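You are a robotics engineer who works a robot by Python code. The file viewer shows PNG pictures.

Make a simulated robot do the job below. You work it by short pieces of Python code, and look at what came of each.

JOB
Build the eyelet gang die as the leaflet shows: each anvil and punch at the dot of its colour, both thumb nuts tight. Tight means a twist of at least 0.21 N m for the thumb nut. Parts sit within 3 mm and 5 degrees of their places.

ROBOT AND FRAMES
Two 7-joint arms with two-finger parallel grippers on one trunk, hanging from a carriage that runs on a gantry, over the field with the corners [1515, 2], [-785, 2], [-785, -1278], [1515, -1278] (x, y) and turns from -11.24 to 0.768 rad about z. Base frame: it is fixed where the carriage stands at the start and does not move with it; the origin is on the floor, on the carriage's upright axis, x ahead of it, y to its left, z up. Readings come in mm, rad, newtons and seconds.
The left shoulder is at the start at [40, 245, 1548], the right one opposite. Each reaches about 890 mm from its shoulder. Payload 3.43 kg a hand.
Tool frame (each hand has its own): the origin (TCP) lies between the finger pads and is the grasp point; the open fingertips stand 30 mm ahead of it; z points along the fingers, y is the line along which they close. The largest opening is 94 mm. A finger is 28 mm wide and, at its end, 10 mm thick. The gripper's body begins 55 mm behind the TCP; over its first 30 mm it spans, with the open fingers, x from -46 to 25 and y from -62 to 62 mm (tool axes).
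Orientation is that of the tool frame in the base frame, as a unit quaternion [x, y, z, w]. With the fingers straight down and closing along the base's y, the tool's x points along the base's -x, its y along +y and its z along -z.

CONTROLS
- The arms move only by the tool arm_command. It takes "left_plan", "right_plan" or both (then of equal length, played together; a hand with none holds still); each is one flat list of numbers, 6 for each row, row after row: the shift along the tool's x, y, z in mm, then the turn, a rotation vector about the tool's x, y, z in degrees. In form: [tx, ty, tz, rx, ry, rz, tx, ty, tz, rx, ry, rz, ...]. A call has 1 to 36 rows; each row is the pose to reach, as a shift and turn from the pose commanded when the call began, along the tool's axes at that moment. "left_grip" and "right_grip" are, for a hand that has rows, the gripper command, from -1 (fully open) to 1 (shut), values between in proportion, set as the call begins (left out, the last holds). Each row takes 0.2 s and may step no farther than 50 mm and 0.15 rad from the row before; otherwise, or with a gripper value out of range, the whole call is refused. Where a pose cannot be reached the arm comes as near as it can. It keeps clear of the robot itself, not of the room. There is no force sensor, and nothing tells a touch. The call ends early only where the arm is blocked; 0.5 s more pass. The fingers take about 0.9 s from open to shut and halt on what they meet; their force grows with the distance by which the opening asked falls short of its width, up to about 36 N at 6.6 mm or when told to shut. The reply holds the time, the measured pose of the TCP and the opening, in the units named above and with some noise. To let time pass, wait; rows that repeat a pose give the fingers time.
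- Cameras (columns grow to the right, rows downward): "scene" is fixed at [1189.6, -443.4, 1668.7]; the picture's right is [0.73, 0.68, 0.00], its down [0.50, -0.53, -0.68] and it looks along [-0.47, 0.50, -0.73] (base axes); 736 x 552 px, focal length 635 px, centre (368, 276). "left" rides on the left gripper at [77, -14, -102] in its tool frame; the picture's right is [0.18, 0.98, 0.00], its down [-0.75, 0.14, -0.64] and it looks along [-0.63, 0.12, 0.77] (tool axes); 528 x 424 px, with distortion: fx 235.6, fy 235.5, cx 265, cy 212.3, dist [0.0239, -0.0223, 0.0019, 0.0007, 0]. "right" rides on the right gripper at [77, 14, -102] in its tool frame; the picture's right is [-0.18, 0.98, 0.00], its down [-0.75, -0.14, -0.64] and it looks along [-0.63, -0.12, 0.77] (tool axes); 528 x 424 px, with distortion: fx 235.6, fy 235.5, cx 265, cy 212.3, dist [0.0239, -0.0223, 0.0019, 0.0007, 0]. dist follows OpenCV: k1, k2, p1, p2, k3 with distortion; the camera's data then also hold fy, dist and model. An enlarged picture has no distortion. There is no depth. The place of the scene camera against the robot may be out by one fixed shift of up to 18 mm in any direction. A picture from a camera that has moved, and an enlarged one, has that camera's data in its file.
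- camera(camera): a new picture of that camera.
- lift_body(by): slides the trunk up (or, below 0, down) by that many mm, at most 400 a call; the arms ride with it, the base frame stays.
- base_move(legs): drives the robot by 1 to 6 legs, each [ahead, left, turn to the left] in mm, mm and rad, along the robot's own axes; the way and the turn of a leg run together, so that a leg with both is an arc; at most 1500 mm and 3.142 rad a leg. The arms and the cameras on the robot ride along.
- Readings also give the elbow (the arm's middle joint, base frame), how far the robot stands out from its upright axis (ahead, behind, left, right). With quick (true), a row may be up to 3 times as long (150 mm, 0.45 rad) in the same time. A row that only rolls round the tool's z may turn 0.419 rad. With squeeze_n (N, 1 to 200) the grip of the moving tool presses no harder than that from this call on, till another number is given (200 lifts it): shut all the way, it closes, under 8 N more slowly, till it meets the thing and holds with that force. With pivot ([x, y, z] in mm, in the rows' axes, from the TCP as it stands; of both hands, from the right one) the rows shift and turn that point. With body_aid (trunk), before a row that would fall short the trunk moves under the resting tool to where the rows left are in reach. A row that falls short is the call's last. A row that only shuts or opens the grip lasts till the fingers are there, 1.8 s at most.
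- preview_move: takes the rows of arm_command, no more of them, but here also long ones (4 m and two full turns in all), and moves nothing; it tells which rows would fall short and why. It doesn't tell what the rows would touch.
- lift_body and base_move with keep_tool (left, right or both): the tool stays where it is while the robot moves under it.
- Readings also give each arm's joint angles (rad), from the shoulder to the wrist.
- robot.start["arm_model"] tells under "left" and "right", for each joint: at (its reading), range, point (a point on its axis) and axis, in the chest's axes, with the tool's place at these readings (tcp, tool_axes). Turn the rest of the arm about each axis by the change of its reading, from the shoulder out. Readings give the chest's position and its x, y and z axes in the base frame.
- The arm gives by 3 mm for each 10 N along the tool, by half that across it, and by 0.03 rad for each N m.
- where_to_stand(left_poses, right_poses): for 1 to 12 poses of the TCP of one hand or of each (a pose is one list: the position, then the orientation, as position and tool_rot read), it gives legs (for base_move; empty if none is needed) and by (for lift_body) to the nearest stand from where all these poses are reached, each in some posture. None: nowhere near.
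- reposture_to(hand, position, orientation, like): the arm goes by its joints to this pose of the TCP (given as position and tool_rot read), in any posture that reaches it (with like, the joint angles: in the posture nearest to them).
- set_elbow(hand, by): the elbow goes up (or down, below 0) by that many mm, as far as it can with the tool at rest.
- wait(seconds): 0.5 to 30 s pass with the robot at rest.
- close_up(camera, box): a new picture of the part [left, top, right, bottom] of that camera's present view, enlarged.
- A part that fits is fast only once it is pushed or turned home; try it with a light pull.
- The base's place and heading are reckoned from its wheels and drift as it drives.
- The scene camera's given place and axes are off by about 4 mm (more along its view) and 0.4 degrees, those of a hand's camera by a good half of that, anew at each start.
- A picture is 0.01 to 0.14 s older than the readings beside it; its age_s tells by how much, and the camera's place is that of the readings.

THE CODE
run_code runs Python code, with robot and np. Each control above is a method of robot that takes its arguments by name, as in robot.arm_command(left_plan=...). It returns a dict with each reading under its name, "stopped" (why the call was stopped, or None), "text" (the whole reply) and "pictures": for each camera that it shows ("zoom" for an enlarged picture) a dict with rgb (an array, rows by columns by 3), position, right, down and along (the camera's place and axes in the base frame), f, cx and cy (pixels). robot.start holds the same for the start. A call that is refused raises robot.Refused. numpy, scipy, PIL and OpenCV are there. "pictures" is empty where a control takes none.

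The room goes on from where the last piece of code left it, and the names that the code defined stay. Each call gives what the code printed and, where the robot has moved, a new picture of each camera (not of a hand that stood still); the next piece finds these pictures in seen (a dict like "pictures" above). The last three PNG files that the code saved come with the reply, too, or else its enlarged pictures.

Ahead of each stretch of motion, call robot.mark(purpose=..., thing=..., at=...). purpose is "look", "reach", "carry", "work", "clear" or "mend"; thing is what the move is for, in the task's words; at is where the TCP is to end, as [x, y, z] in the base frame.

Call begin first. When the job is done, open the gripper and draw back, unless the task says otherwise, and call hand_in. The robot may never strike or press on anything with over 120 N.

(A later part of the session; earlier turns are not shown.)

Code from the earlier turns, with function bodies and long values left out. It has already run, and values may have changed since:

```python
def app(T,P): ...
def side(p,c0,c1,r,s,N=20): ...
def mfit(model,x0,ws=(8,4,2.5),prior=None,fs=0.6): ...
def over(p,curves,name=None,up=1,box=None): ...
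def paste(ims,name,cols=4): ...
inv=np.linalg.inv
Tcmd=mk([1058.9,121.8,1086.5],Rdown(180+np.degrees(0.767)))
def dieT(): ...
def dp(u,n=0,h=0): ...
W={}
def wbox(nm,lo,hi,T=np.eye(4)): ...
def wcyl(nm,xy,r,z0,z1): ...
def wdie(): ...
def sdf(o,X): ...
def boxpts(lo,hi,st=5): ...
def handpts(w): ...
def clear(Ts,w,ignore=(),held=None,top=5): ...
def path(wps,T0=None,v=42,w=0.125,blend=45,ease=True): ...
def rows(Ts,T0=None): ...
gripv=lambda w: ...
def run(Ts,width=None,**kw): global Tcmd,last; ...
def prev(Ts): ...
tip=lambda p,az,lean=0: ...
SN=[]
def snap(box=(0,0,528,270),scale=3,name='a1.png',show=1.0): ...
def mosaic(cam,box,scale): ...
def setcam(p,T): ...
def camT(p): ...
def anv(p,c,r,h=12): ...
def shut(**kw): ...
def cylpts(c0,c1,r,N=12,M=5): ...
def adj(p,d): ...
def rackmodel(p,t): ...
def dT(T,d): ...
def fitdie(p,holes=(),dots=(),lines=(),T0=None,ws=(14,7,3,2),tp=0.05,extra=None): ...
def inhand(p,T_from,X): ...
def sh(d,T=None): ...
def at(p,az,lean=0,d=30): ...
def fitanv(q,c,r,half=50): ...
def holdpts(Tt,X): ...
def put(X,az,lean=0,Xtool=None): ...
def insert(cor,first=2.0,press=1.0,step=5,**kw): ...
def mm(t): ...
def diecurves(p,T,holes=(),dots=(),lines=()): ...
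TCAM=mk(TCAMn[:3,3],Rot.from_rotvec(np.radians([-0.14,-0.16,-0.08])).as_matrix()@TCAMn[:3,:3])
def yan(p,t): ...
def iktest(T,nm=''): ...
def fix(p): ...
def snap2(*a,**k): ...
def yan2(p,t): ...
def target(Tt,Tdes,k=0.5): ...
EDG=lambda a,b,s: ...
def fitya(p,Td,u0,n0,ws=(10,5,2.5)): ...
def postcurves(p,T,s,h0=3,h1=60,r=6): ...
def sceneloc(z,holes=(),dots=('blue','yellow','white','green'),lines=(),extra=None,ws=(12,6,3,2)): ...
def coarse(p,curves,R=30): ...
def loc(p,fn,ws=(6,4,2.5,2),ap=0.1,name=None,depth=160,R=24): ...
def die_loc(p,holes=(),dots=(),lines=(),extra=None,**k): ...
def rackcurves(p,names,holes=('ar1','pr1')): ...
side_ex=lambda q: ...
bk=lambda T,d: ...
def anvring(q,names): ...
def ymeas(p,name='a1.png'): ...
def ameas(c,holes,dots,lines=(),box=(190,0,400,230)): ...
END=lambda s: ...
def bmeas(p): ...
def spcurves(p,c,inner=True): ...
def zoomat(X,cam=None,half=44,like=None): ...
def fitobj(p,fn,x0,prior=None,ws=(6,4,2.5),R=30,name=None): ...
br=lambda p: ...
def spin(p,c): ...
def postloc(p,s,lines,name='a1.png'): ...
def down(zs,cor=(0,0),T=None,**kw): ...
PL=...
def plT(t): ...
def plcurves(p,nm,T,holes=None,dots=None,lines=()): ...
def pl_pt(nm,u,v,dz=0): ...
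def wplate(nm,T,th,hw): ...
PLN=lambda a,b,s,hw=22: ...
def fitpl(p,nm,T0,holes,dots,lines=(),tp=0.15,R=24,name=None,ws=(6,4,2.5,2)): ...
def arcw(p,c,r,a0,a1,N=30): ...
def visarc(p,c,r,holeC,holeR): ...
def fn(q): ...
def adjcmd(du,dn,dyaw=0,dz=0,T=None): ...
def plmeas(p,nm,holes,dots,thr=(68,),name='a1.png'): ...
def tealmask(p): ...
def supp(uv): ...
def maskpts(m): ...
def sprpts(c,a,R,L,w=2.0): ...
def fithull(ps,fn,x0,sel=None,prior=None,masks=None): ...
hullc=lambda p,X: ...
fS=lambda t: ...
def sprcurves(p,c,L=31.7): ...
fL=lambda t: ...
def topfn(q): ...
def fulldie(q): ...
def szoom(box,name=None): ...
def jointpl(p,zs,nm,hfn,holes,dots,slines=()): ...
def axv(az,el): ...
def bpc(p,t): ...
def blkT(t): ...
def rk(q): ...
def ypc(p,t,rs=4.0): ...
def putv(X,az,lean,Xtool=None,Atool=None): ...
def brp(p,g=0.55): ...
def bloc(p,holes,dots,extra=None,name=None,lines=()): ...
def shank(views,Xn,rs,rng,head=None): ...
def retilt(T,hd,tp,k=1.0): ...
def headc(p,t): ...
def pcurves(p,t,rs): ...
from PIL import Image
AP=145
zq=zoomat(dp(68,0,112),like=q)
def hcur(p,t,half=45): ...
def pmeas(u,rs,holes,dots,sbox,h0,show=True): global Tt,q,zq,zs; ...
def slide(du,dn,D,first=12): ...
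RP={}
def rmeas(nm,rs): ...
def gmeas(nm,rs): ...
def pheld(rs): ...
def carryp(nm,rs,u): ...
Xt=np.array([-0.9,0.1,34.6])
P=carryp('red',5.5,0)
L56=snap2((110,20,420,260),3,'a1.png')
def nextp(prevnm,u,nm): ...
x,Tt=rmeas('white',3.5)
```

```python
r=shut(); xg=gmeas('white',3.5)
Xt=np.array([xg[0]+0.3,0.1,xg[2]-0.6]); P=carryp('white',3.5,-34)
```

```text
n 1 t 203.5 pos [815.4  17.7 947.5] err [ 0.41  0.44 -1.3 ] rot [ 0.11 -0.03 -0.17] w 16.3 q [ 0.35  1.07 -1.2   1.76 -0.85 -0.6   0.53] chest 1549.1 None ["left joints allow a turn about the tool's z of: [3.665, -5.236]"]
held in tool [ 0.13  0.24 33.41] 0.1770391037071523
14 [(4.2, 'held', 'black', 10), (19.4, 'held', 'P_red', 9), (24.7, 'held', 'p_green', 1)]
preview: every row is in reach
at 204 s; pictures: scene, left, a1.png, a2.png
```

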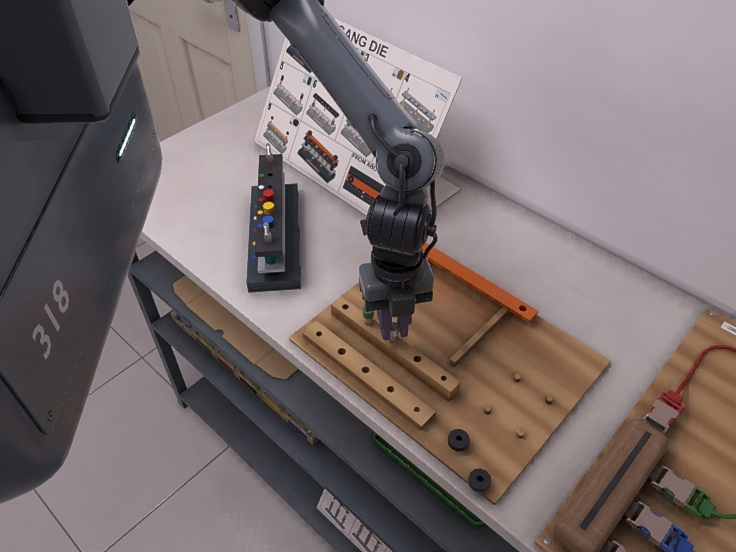

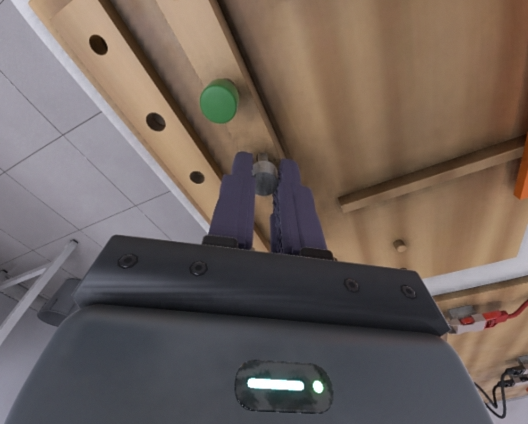

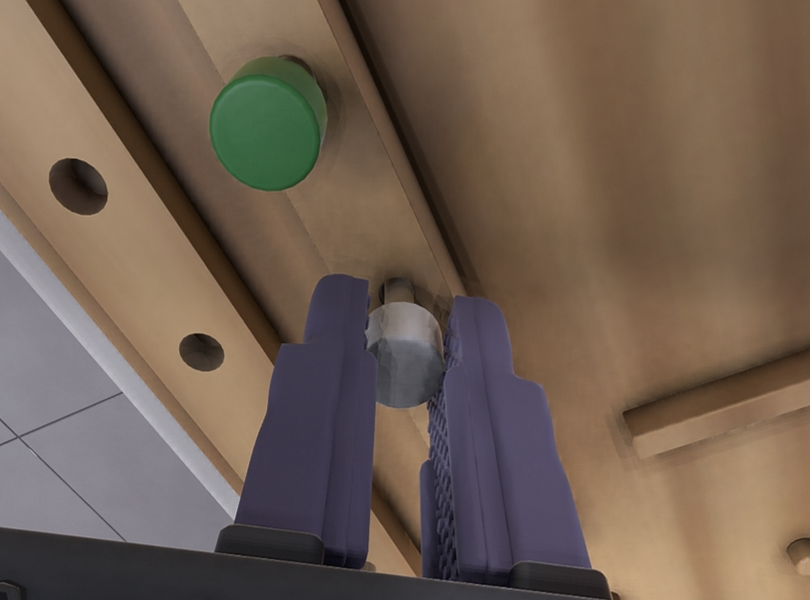

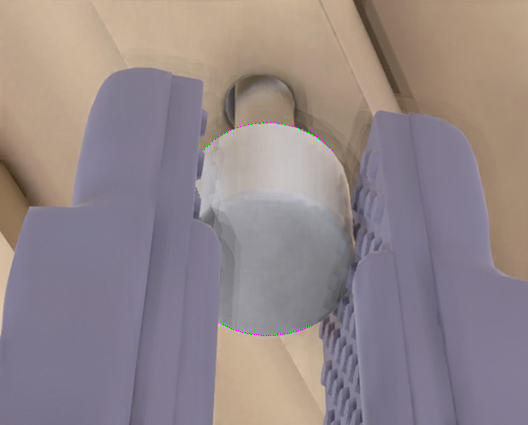

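```python
robot.mark(purpose='carry',thing='white punch',at=list(put(dp(-34,0.25,72),AP)[:3,3]))
r=run(P)
xp=pmeas(-34,3.5,(-68,),(-34,-68),[222,148,322,223],126)
Image.fromarray(brp(SN[-1],0.7)['rgb']).save('a2.png')
```

```text
n 14 t 206.7 pos [ 455.3   91.5 1042.1] err [-2.15  0.92  0.69] rot [ 0.11 -0.03 -0.17] w 16.3 q [ 0.02  1.78 -1.51  1.7  -0.08  0.08  0.2 ] chest 1549.1 None ["left joints allow a turn about the tool's z of: [3.316, -2.793]"]
loc shift [-3 -2] adj [ 1.24  0.26 -1.72 -0.01 -0.    0.02] res 0.22 tool-cmd [-1.64 -0.84  0.1 ] [-0.04 -0.08 -0.01] tool-meas [ 0.51 -1.76 -0.6 ]
pred [-34.62  -1.11 126.1 ] head u,n,h [-34.95  -1.19 126.61] tip n -2.0201066621898844 res 0.34
at 207 s; pictures: scene, left, a1.png, a2.png
```

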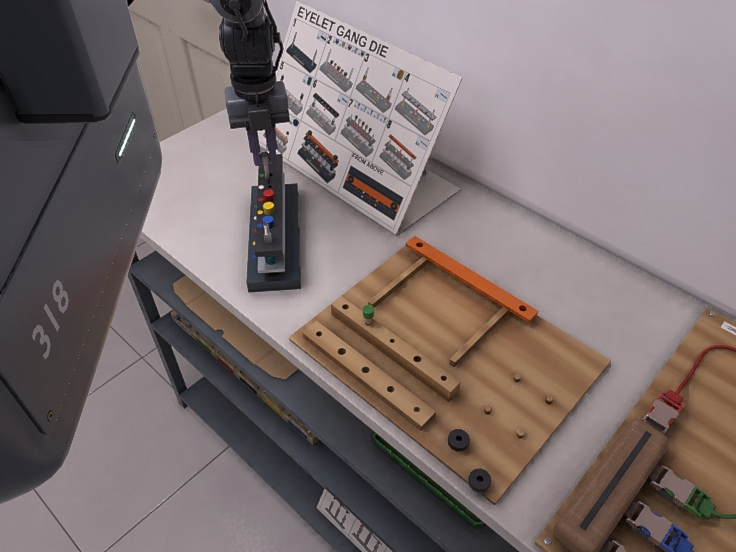

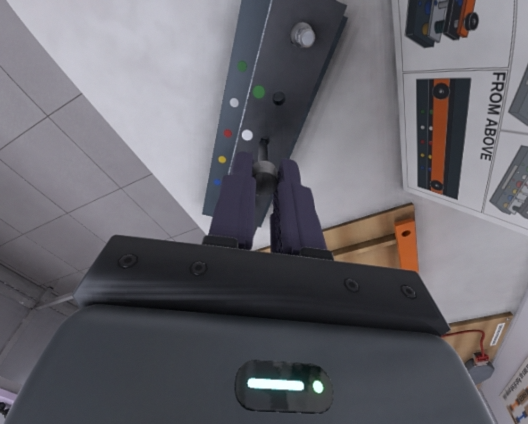

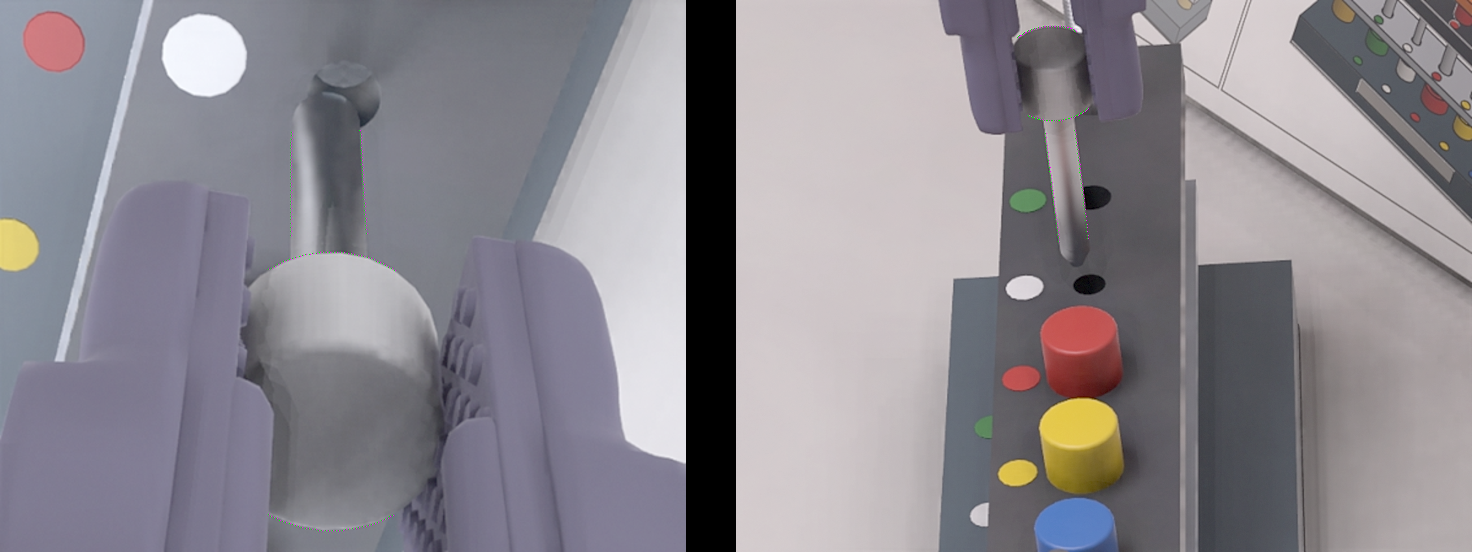

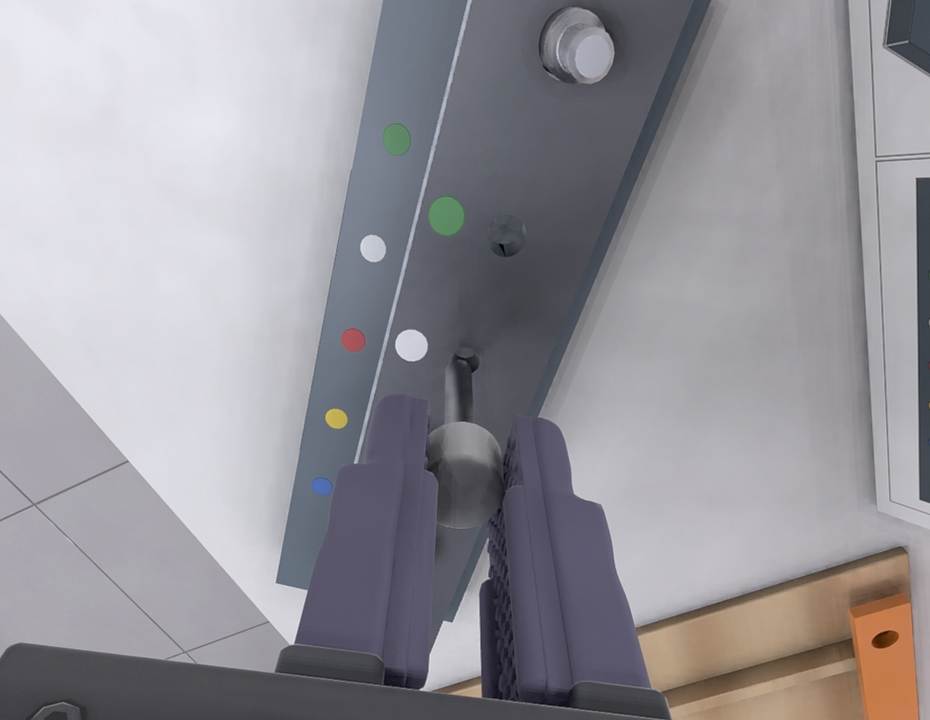

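```python
hd=dp(-34.95,-1.19,126.6); tp=dp(-34.95,-2.02,76.6)
T1=adjcmd(0.55,1.05,0,-4.0,T=retilt(Tcmd,hd,tp,0.9))
r=run([T1])
xp=pmeas(-34,3.5,(-68,),(-34,-68),[222,148,322,223],122)
```

```text
n 1 t 207.3 pos [ 457.8   91.9 1037.9] err [-0.44  1.26  0.47] rot [-0.12 -0.07 -0.02] w 16.3 q [ 0.02  1.77 -1.52  1.7  -0.06  0.07  0.2 ] chest 1549.1 None ["left joints allow a turn about the tool's z of: [3.316, -2.793]"]
loc shift [6 3] adj [-1.15 -1.1  -0.5  -0.    0.   -0.  ] res 0.23 tool-cmd [-1.67 -1.77  0.09] [-0.09 -0.1   0.03] tool-meas [-1.22 -3.04 -0.38]
pred [-33.44  -0.77 122.12] head u,n,h [-33.7   -0.82 122.44] tip n -0.8870498262687536 res 0.35
at 207 s; pictures: scene, left, a1.png
```

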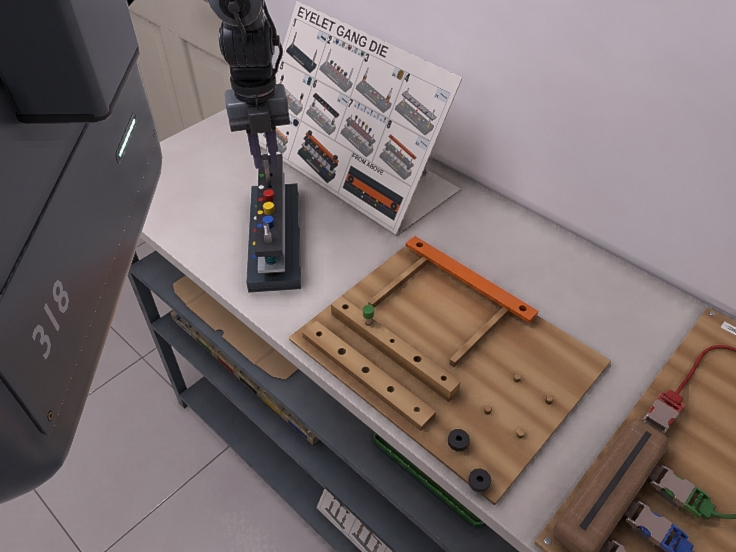

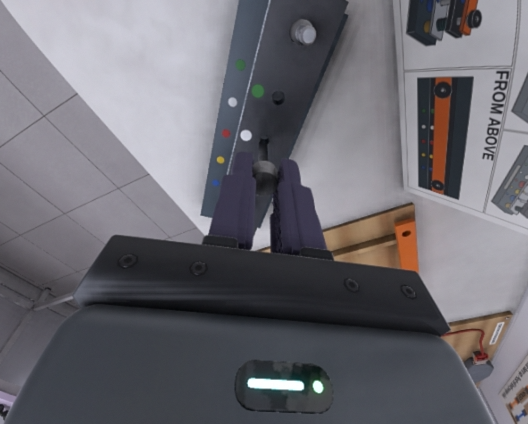

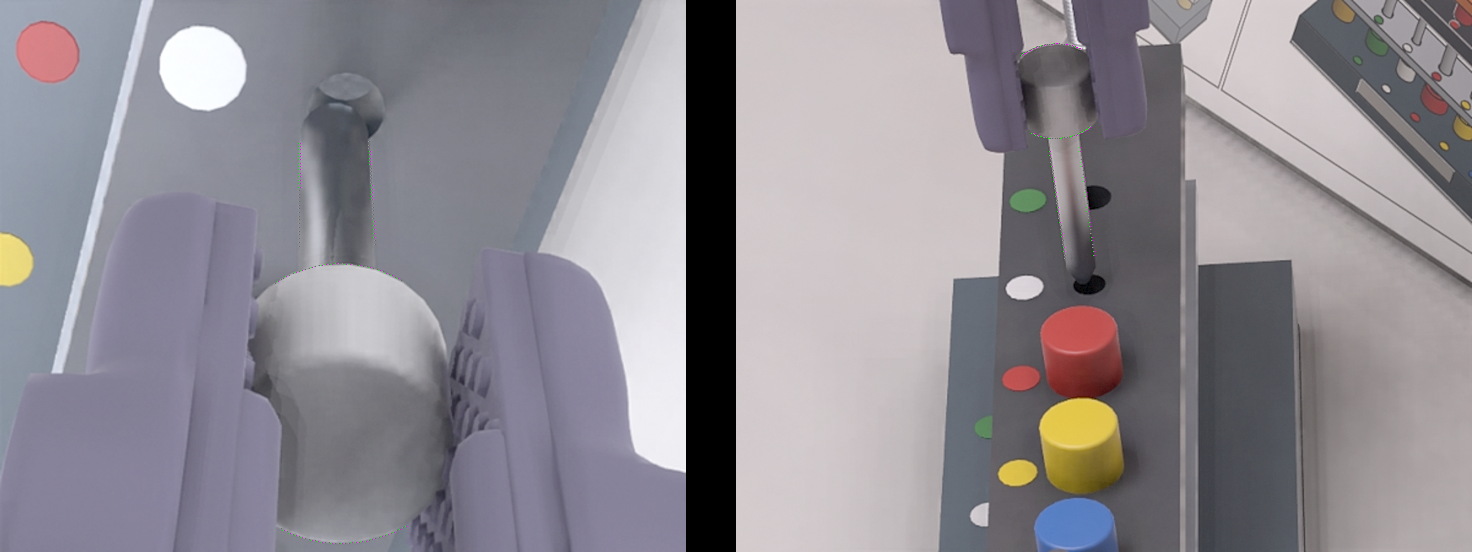

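```python
r=slide(-0.15,0.6,51.2,first=12)
L57=snap2((110,20,420,260),3,'a1.png'); zs=szoom([222,148,322,223],'a2.png')
q,Tt=bloc(L57,(-68,),(-68,),extra=None); print(app(inv(dieT()),app(Tt,Xt)))
```

```text
n 3 t 208.3 pos [ 457.9   91.7 1025.7] err [-0.63  0.52  0.27] rot [-0.12 -0.07 -0.02] w 16.3 q [ 0.02  1.73 -1.51  1.66 -0.06  0.07  0.2 ] chest 1549.1 None ["left joints allow a turn about the tool's z of: [3.142, -2.793]"]
n 6 t 209.6 pos [458.3  90.7 987.6] err [-0.23 -0.48  1.37] rot [ 0.09  0.22 -0.16] w 16.3 q [ 0.01  1.62 -1.51  1.56 -0.06  0.06  0.19] chest 1549.2 None ["left joints allow a turn about the tool's z of: [3.142, -2.793]"]
loc shift [-2 -5] adj [ 1.23 -0.18 -0.44 -0.    0.   -0.02] res 0.36 tool-cmd [-0.1  -1.31  1.32] [-0.07  0.08 -0.  ] tool-meas [ 0.13 -0.82 -0.05]
[[-32.81   1.16  72.15]]
at 210 s; pictures: scene, left, a1.png, a2.png
```

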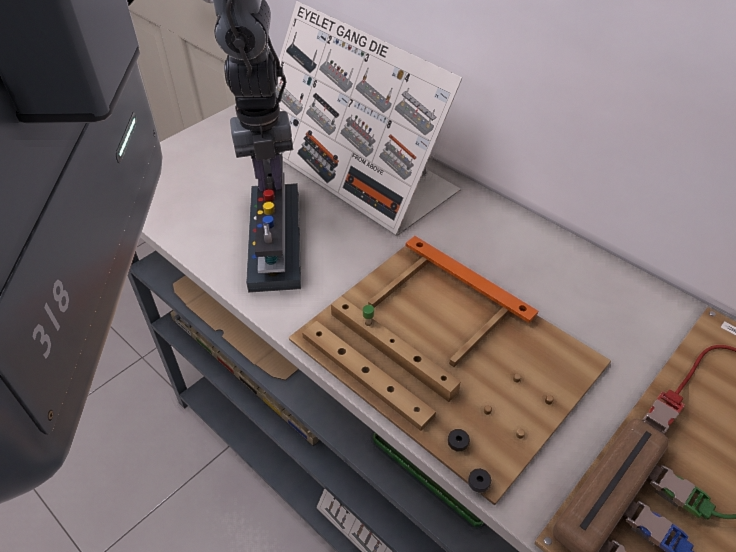

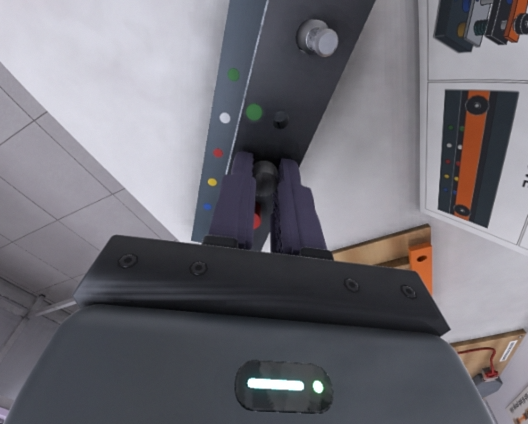

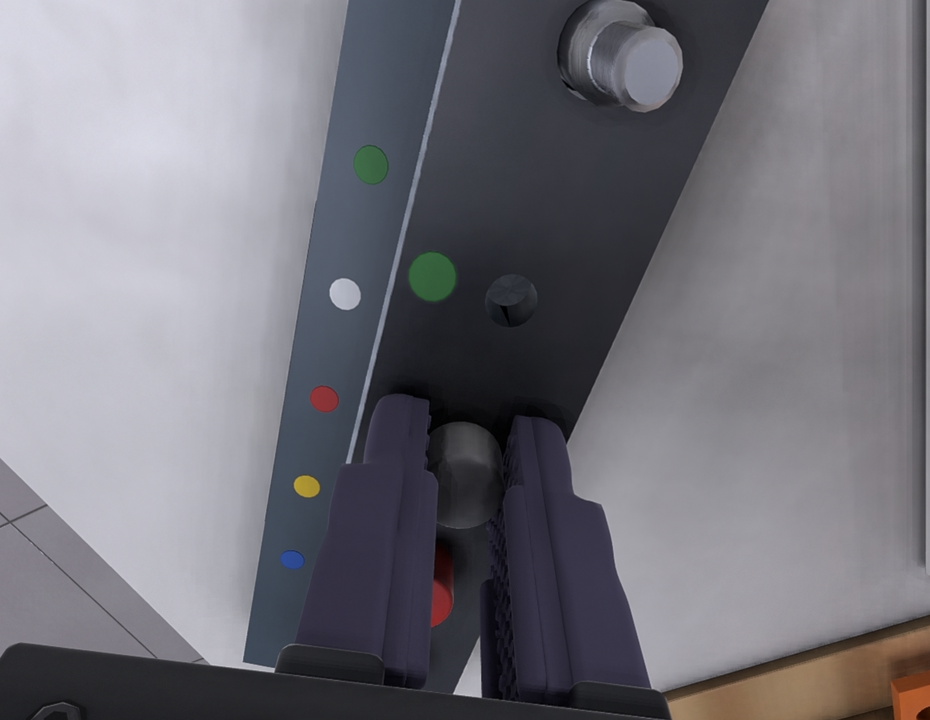

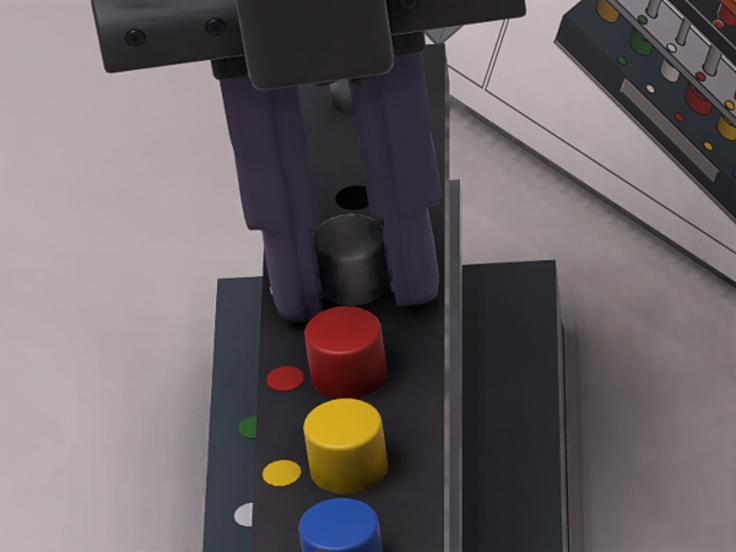

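```python
r=nextp('white',-34,'green')
x,Tt=rmeas('green',4.5); xt=app(inv(Tt),x)[0]
if abs(xt[1])<1.0 and abs(xt[0])<3 and 31<xt[2]<36.5:
    r=shut(); xg=gmeas('green',4.5)
    Xt=np.array([xg[0]+0.3,0.1,xg[2]-0.6]); P=carryp('green',4.5,-68)
```

```text
n 1 t 210.4 pos [459.3  91.8 987.2] err [0.77 0.62 0.97] rot [ 0.06  0.11 -0.17] w 32.1 q [ 0.01  1.62 -1.51  1.56 -0.06  0.06  0.19] chest 1549.1 None ["left joints allow a turn about the tool's z of: [3.142, -2.793]"]
[(7.5, 'fing', 'p_green', 10), (23.3, 'fing', 'prack', 11), (36.1, 'fing', 'neartip', 3)]
n 13 t 213.5 pos [764.8  17.7 947.8] err [-0.25  0.48 -1.  ] rot [-0.18 -0.18 -0.02] w 32.2 q [ 0.3   1.19 -1.26  1.8  -0.7  -0.55  0.47] chest 1550.0 None ["left joints allow a turn about the tool's z of: [3.665, -2.618]"]
fit [764.67  18.08 915.22] shift [ 6 -9] res 0.25
in tool [[ 0.52  0.97 33.25]] tool-cmd [-0.56 -0.07 -0.32]
n 1 t 214.2 pos [764.8  17.7 947.7] err [-0.25  0.48 -1.1 ] rot [-0.18 -0.18 -0.02] w 16.1 q [ 0.3   1.18 -1.26  1.8  -0.7  -0.55  0.47] chest 1550.0 None ["left joints allow a turn about the tool's z of: [3.665, -2.618]"]
held in tool [-0.03  0.28 33.13] 0.14137798613236546
14 [(4.2, 'held', 'black', 10), (18.5, 'held', 'P_white', 9), (29.3, 'fing', 'fartip', 10), (29.5, 'held', 'farpost', 10), (29.7, 'held', 'sprF', 10)]
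preview: every row is in reach
at 214 s; pictures: scene, left, a1.png, a2.png
```

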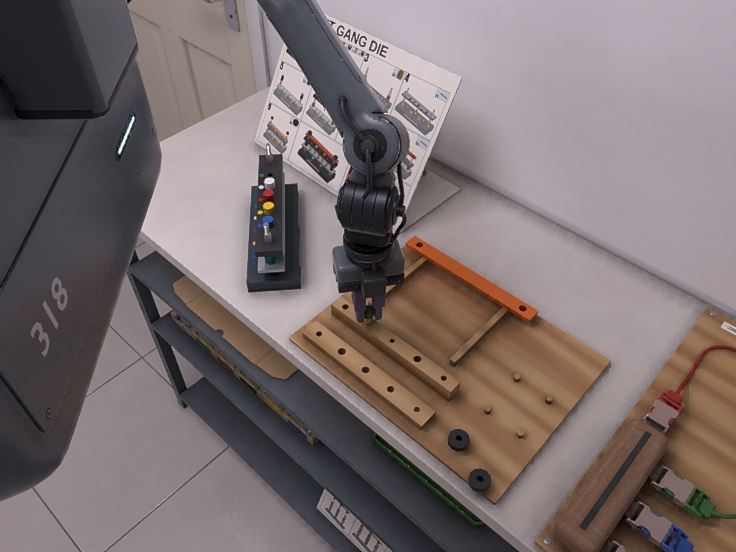

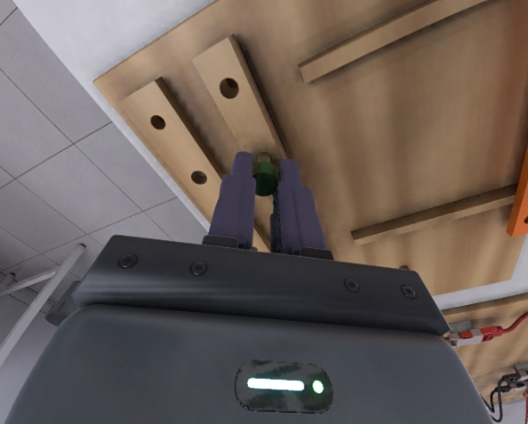

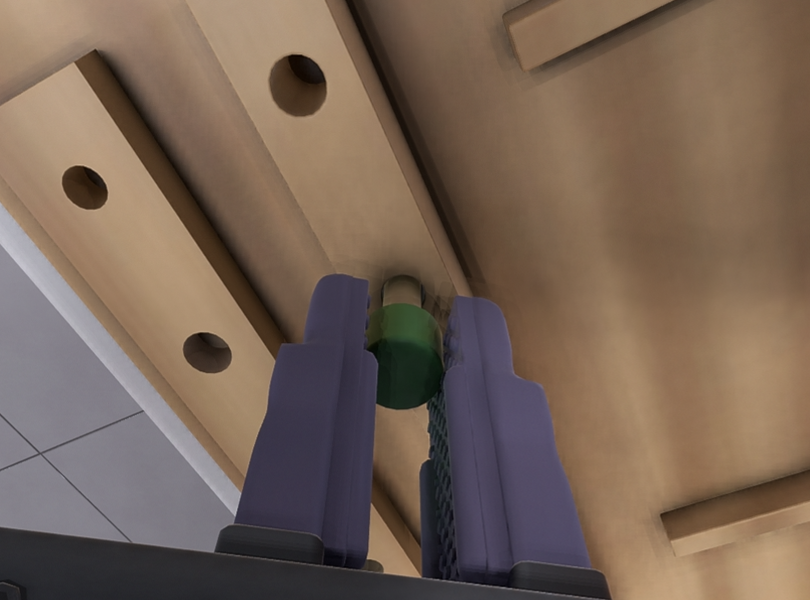

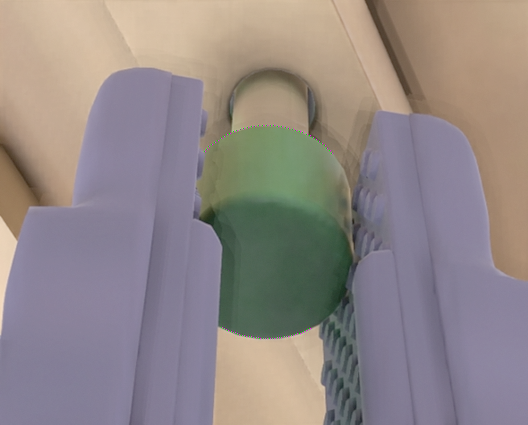

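```python
robot.mark(purpose='carry',thing='green punch',at=list(put(dp(-68,0.25,72),AP)[:3,3]))
P[-1]=adjcmd(0.2,0.7,T=P[-1])
r=run(P)
print({k:(v if k!='T' else None) for k,v in PL['black'].items()},{k:(v if k!='T' else None) for k,v in PL['orange'].items()})
L58=snap2((110,20,420,260),3,None);Image.fromarray(brp(L58,0.7)['rgb']).save('a2.png')
```

```text
n 14 t 217.4 pos [ 431.9  113.1 1039.4] err [-0.69 -0.62 -1.73] rot [ 0.18  0.18 -0.28] w 16.1 q [ 0.05  1.75 -1.54  1.59 -0.09  0.16  0.18] chest 1550.0 None ["left joints allow a turn about the tool's z of: [3.316, -2.793]"]
{'holes': {-108: 6.35, -68: 4.85, -34: 3.86, 0: 5.85, 34: 4.36, 68: 5.36, 108: 6.35}, 'dots': True, 'T': None, 'th': 12, 'hw': 22} {'holes': {-108: 6.5, 108: 6.5}, 'dots': False, 'T': None, 'th': 8, 'hw': 12}
at 217 s; pictures: scene, left, a2.png
```

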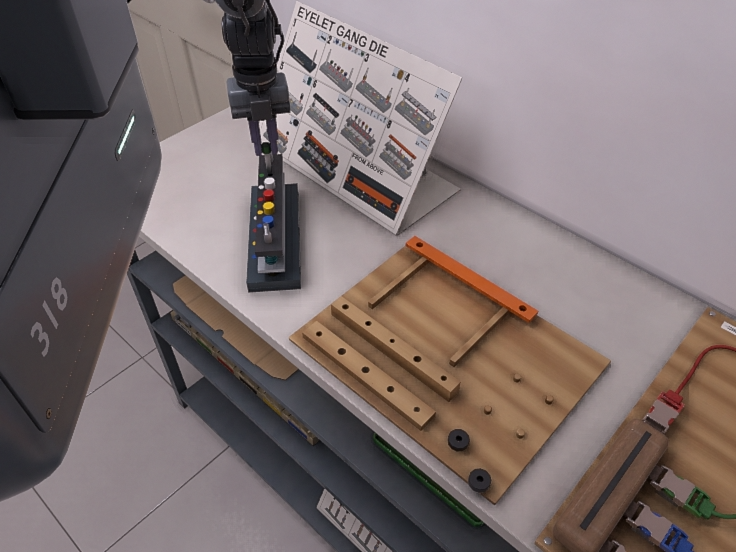

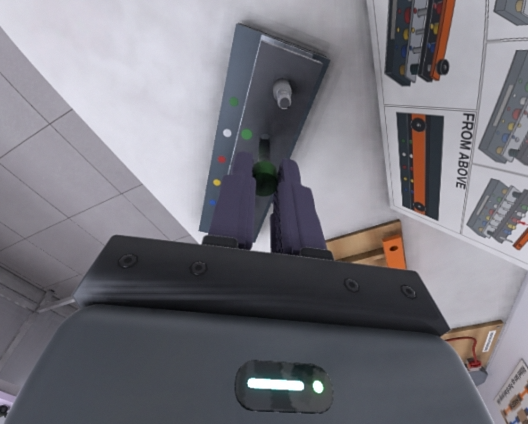

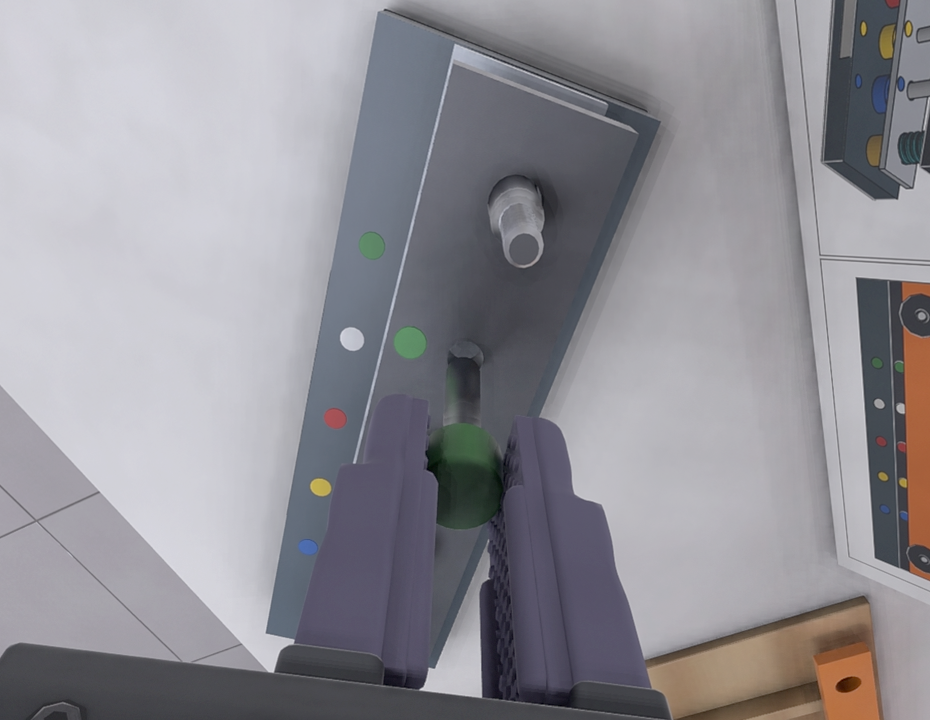

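```python
def pmeas2(u,rs,locf,sbox):
    global q,Tt,zs,zq
    L=snap2((110,20,420,260),3,None); zs=szoom(sbox)
    q,Tt=locf(L)
    Xn=app(Tt,Xt); d=app(inv(dieT()),Xn)[0]
    zq=zoomat(dp(u,0,d[2]-14),like=q)
    A,B=brp(zq,0.55),brp(zs,0.6)
    def m(t):
        hd=dp(t[0],t[1],t[2]);tp=dp(t[0],t[3],t[2]-50);f=lambda s:hd+(tp-hd)*s/50
        return hcur(A,t,35)+hcur(B,t,50)+[(p,side(p,f(a),f(41),rs,s,N=30)) for p,a in ((A,20),(B,10)) for s in (1,-1)]
    x,e=mfit(m,[d[0],d[1],d[2],d[1]],ws=(9,6,3,2),prior=[3,2,3,3]);print('pred',d,'head u,n,h',x[:3],'tip n',x[3],'res',round(e,2))
    ex=plcurves(A,'black',PL['black']['T'],(u,),(u,))+plcurves(B,'black',PL['black']['T'],(u,),(u,))
    paste([over(A,m(x)+ex,up=1.3),over(B,m(x)+ex,up=1.0)],'a1.png');return x
gl=lambda L:bloc(L,(),(-68,),extra=lambda q:diecurves(q,dieT(),(),('green','white','red','yellow'),()),name='a2.png')
xp=pmeas2(-68,4.5,gl,[220,138,320,213])
```

```text
loc shift [-1 -1] adj [ 0.56  0.72 -0.61 -0.14 -0.02 -0.02] res 0.16 tool-cmd [ 0.05 -1.82 -2.69] [-0.15  0.11 -0.09] tool-meas [ 0.74 -1.2  -0.96]
pred [-66.54  -0.13 123.31] head u,n,h [-67.09  -0.21 124.37] tip n 0.32419976504166753 res 0.41
at 217 s; pictures: a2.png, a1.png
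```

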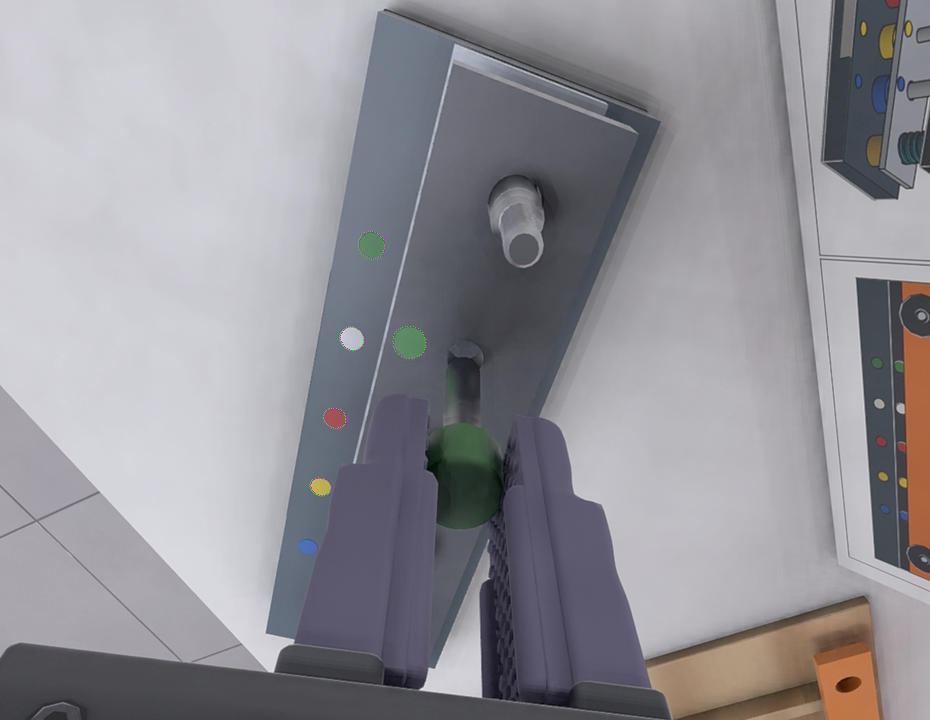

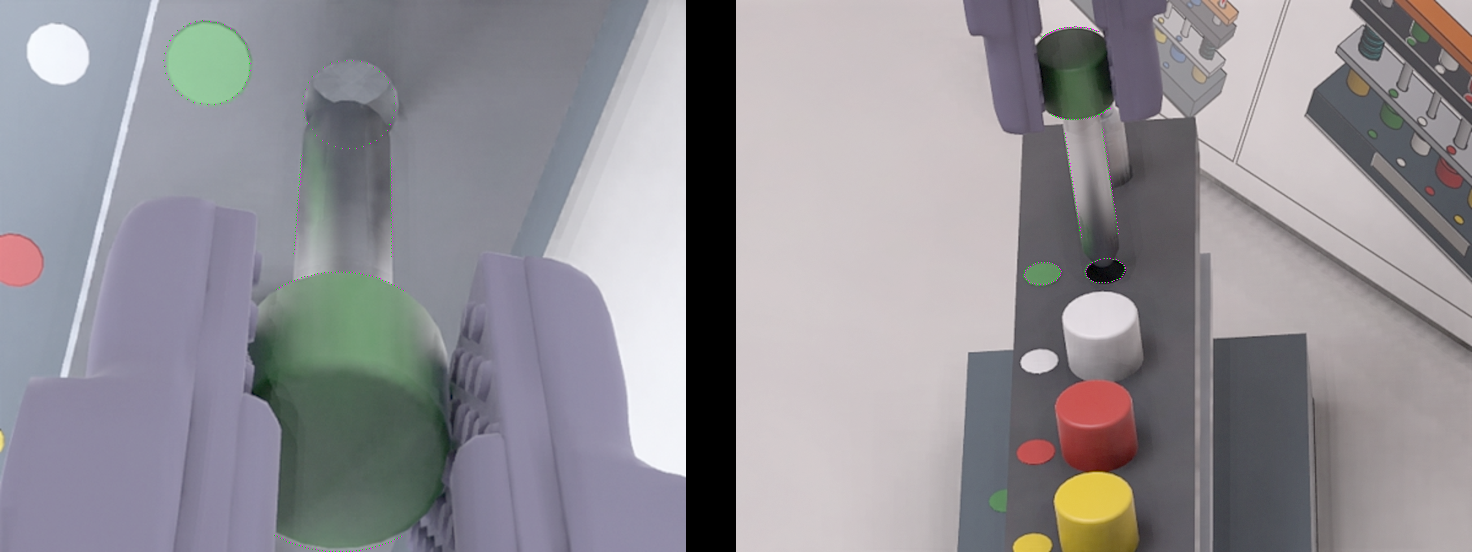

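```python
r=slide(-0.6,-0.1,54.2,first=14)
L59=snap2((110,20,420,260),3,'a1.png'); zs=szoom([220,138,320,213],'a2.png')
B=brp(zs,0.6); m=lambda t:hcur(B,[-68,0.25,t[0]],45); print(mfit(m,[72.],ws=(9,6,3,2)))
```

```text
n 3 t 218.4 pos [ 431.6  113.8 1025.3] err [-0.48 -0.25 -1.83] rot [ 0.07  0.22 -0.28] w 16.1 q [ 0.05  1.71 -1.54  1.55 -0.08  0.16  0.18] chest 1550.0 None ["left joints allow a turn about the tool's z of: [3.142, -2.793]"]
n 6 t 219.9 pos [432.7 114.5 986.3] err [ 0.62  0.45 -0.63] rot [ 0.03  0.11 -0.28] w 16.1 q [ 0.04  1.59 -1.53  1.43 -0.08  0.17  0.18] chest 1550.1 None ["left joints allow a turn about the tool's z of: [3.142, -2.793]"]
(array([71.72]), 0.5446382258855209)
at 220 s; pictures: scene, left, a1.png, a2.png
```

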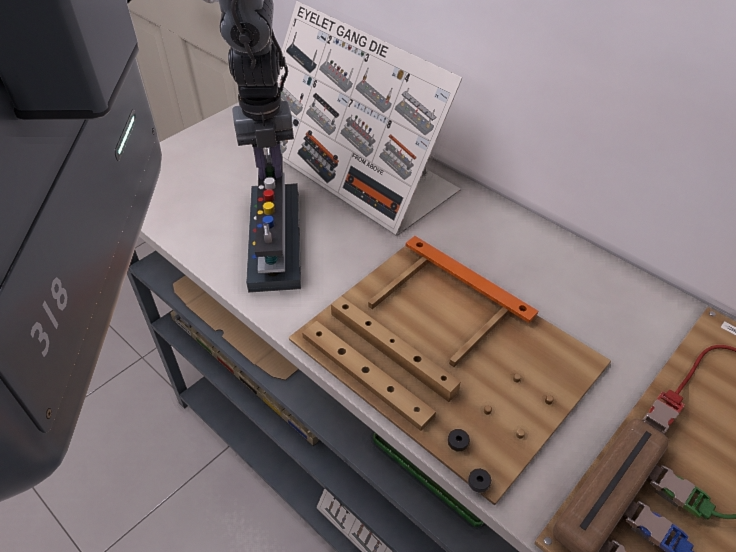

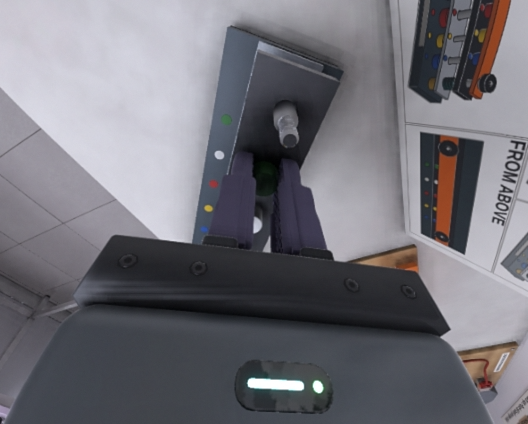

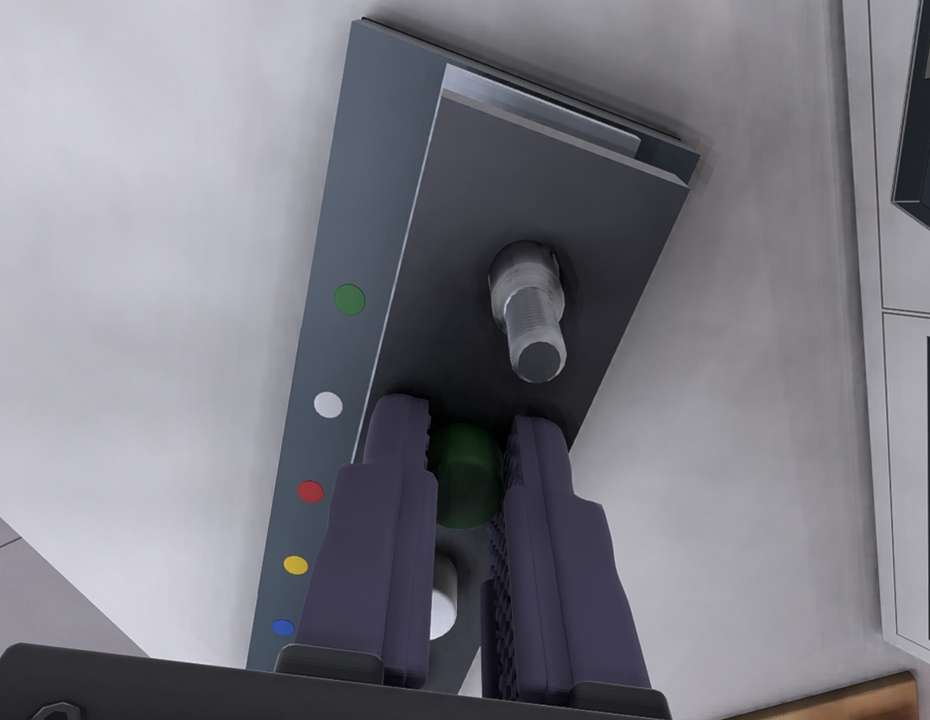

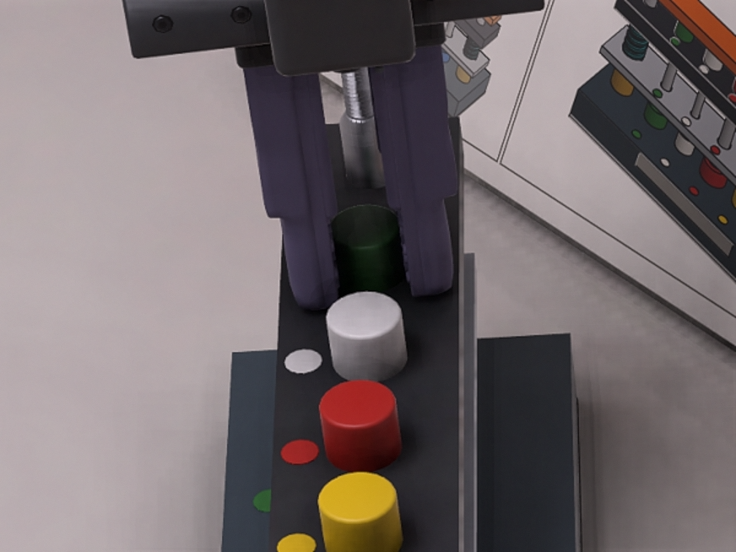

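```python
wcyl('P_green',dp(-68,0.25,0),9,954.6,968.6)
zo=szoom([395,225,545,338])
T0=PL['orange']['T'];print(T0[:3,3])
To=fitpl(zo,'orange',T0,None,None,lines=(PLN(-120,120,1,12),PLN(-120,120,-1,12)),name='a1.png')
print(W['rail1'],W['rail2'],W['orange'])
G=tip([T0[0,3],T0[1,3],879.5],180.07)
P=path([sh([0,0,62]),sh([0,0,70],G),sh([0,0,8],G)],blend=40)+[G]
print(len(P),clear(P[1:],42,ignore=('P_green','black'),top=6));prev(P)
```

```text
[813.73 213.35 889.97]
plate [814.59 213.54 888.5 ] az 0.1 d [ 0.86  0.18 -1.47  5.31 -0.02  0.03] res 0.24
('b', array([730.,  42., 867.]), array([742., 225., 882.]), array([[1., 0., 0., 0.],
       [0., 1., 0., 0.],
       [0., 0., 1., 0.],
       [0., 0., 0., 1.]])) ('b', array([886.,  42., 867.]), array([898., 225., 882.]), array([[1., 0., 0., 0.],
       [0., 1., 0., 0.],
       [0., 0., 1., 0.],
       [0., 0., 0., 1.]])) ('b', array([-130,  -12,   -8]), array([130.,  12.,   0.]), array([[   1.  ,    0.  ,    0.  , -813.98],
       [  -0.  ,    1.  ,    0.  , -212.39],
       [   0.  ,    0.  ,    1.  , -889.97],
       [   0.  ,    0.  ,    0.  ,    1.  ]]))
15 [(9.0, 'fing', 'orange', 13), (12.0, 'fing', 'tray', 13), (20.0, 'fing', 'table', 13), (39.3, 'fing', 'fartip', 0), (41.5, 'fing', 'P_white', 1), (50.2, 'fing', 'farpost', 0)]
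preview: every row is in reach
at 220 s; pictures: scene, a1.png
```

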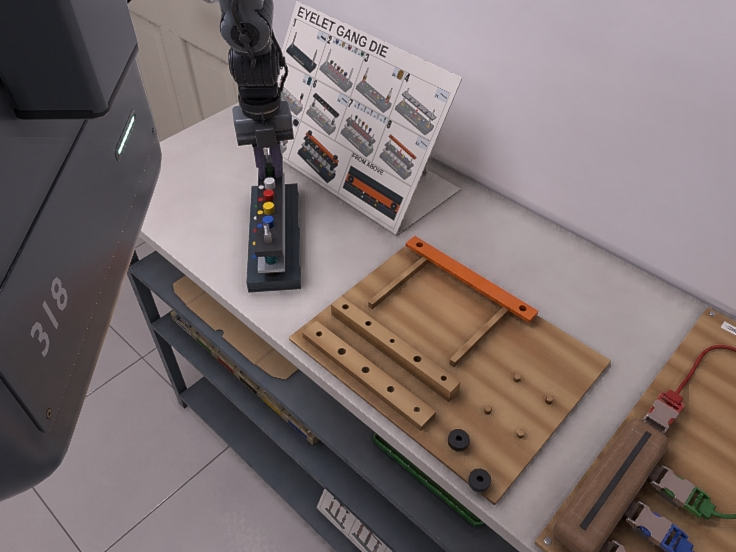

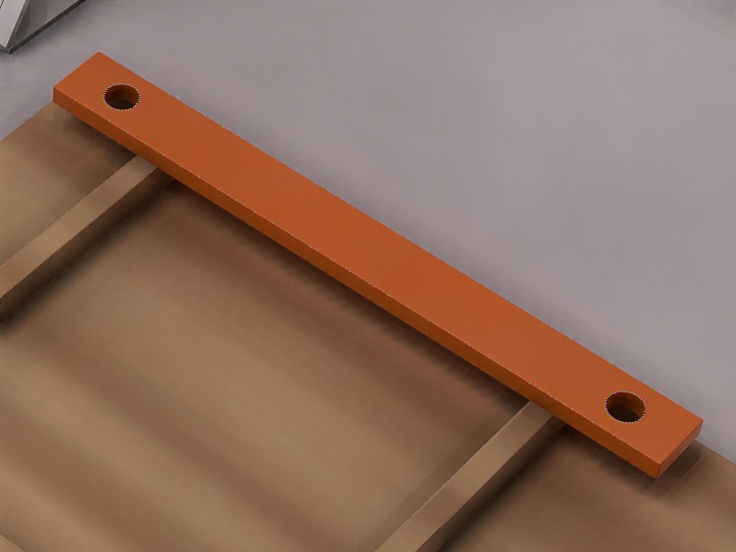

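```python
robot.mark(purpose='clear',thing='green punch',at=list(Tcmd[:3,3]+[0,0,60]))
r=run([Tcmd],width=42)
robot.mark(purpose='reach',thing='orange bar',at=list(G[:3,3]))
r=run(P)
L60=snap2((130,0,400,260),3,'a1.png')
Tt=camT(L60)@inv(TCAM)
Tb=fitpl(L60,'orange',T0,(-108,),None,lines=(PLN(-100,-20,1,12),PLN(-100,-20,-1,12)),name='a2.png',tp=0.003)
print(np.round(inv(Tt)@Tb,3))
zs=szoom([430,230,530,305],'a3.png')
```

```text
n 1 t 220.6 pos [432.8 116.5 985.9] err [ 0.72  2.45 -1.03] rot [ 0.03  0.11 -0.28] w 42.5 q [ 0.04  1.59 -1.53  1.42 -0.08  0.17  0.18] chest 1550.0 None ["left joints allow a turn about the tool's z of: [3.142, -2.793]"]
n 15 t 224.0 pos [814.4 215.3 908.9] err [ 0.67  1.95 -0.6 ] rot [-0.11  0.23  0.16] w 42.5 q [ 0.6   0.86 -1.18  0.95 -0.9  -0.23  0.69] chest 1549.1 None ["left joints allow a turn about the tool's z of: [4.363, -6.283]"]
plate [816.81 212.42 898.82] az 0.13 d [ 3.08 -0.93  8.84  0.   -0.    0.07] res 0.07
[[-1.   -0.    0.   -2.  ]
 [-0.    1.   -0.   -1.72]
 [-0.   -0.   -1.   11.12]
 [ 0.    0.    0.    1.  ]]
at 224 s; pictures: scene, left, a1.png, a2.png, a3.png
```

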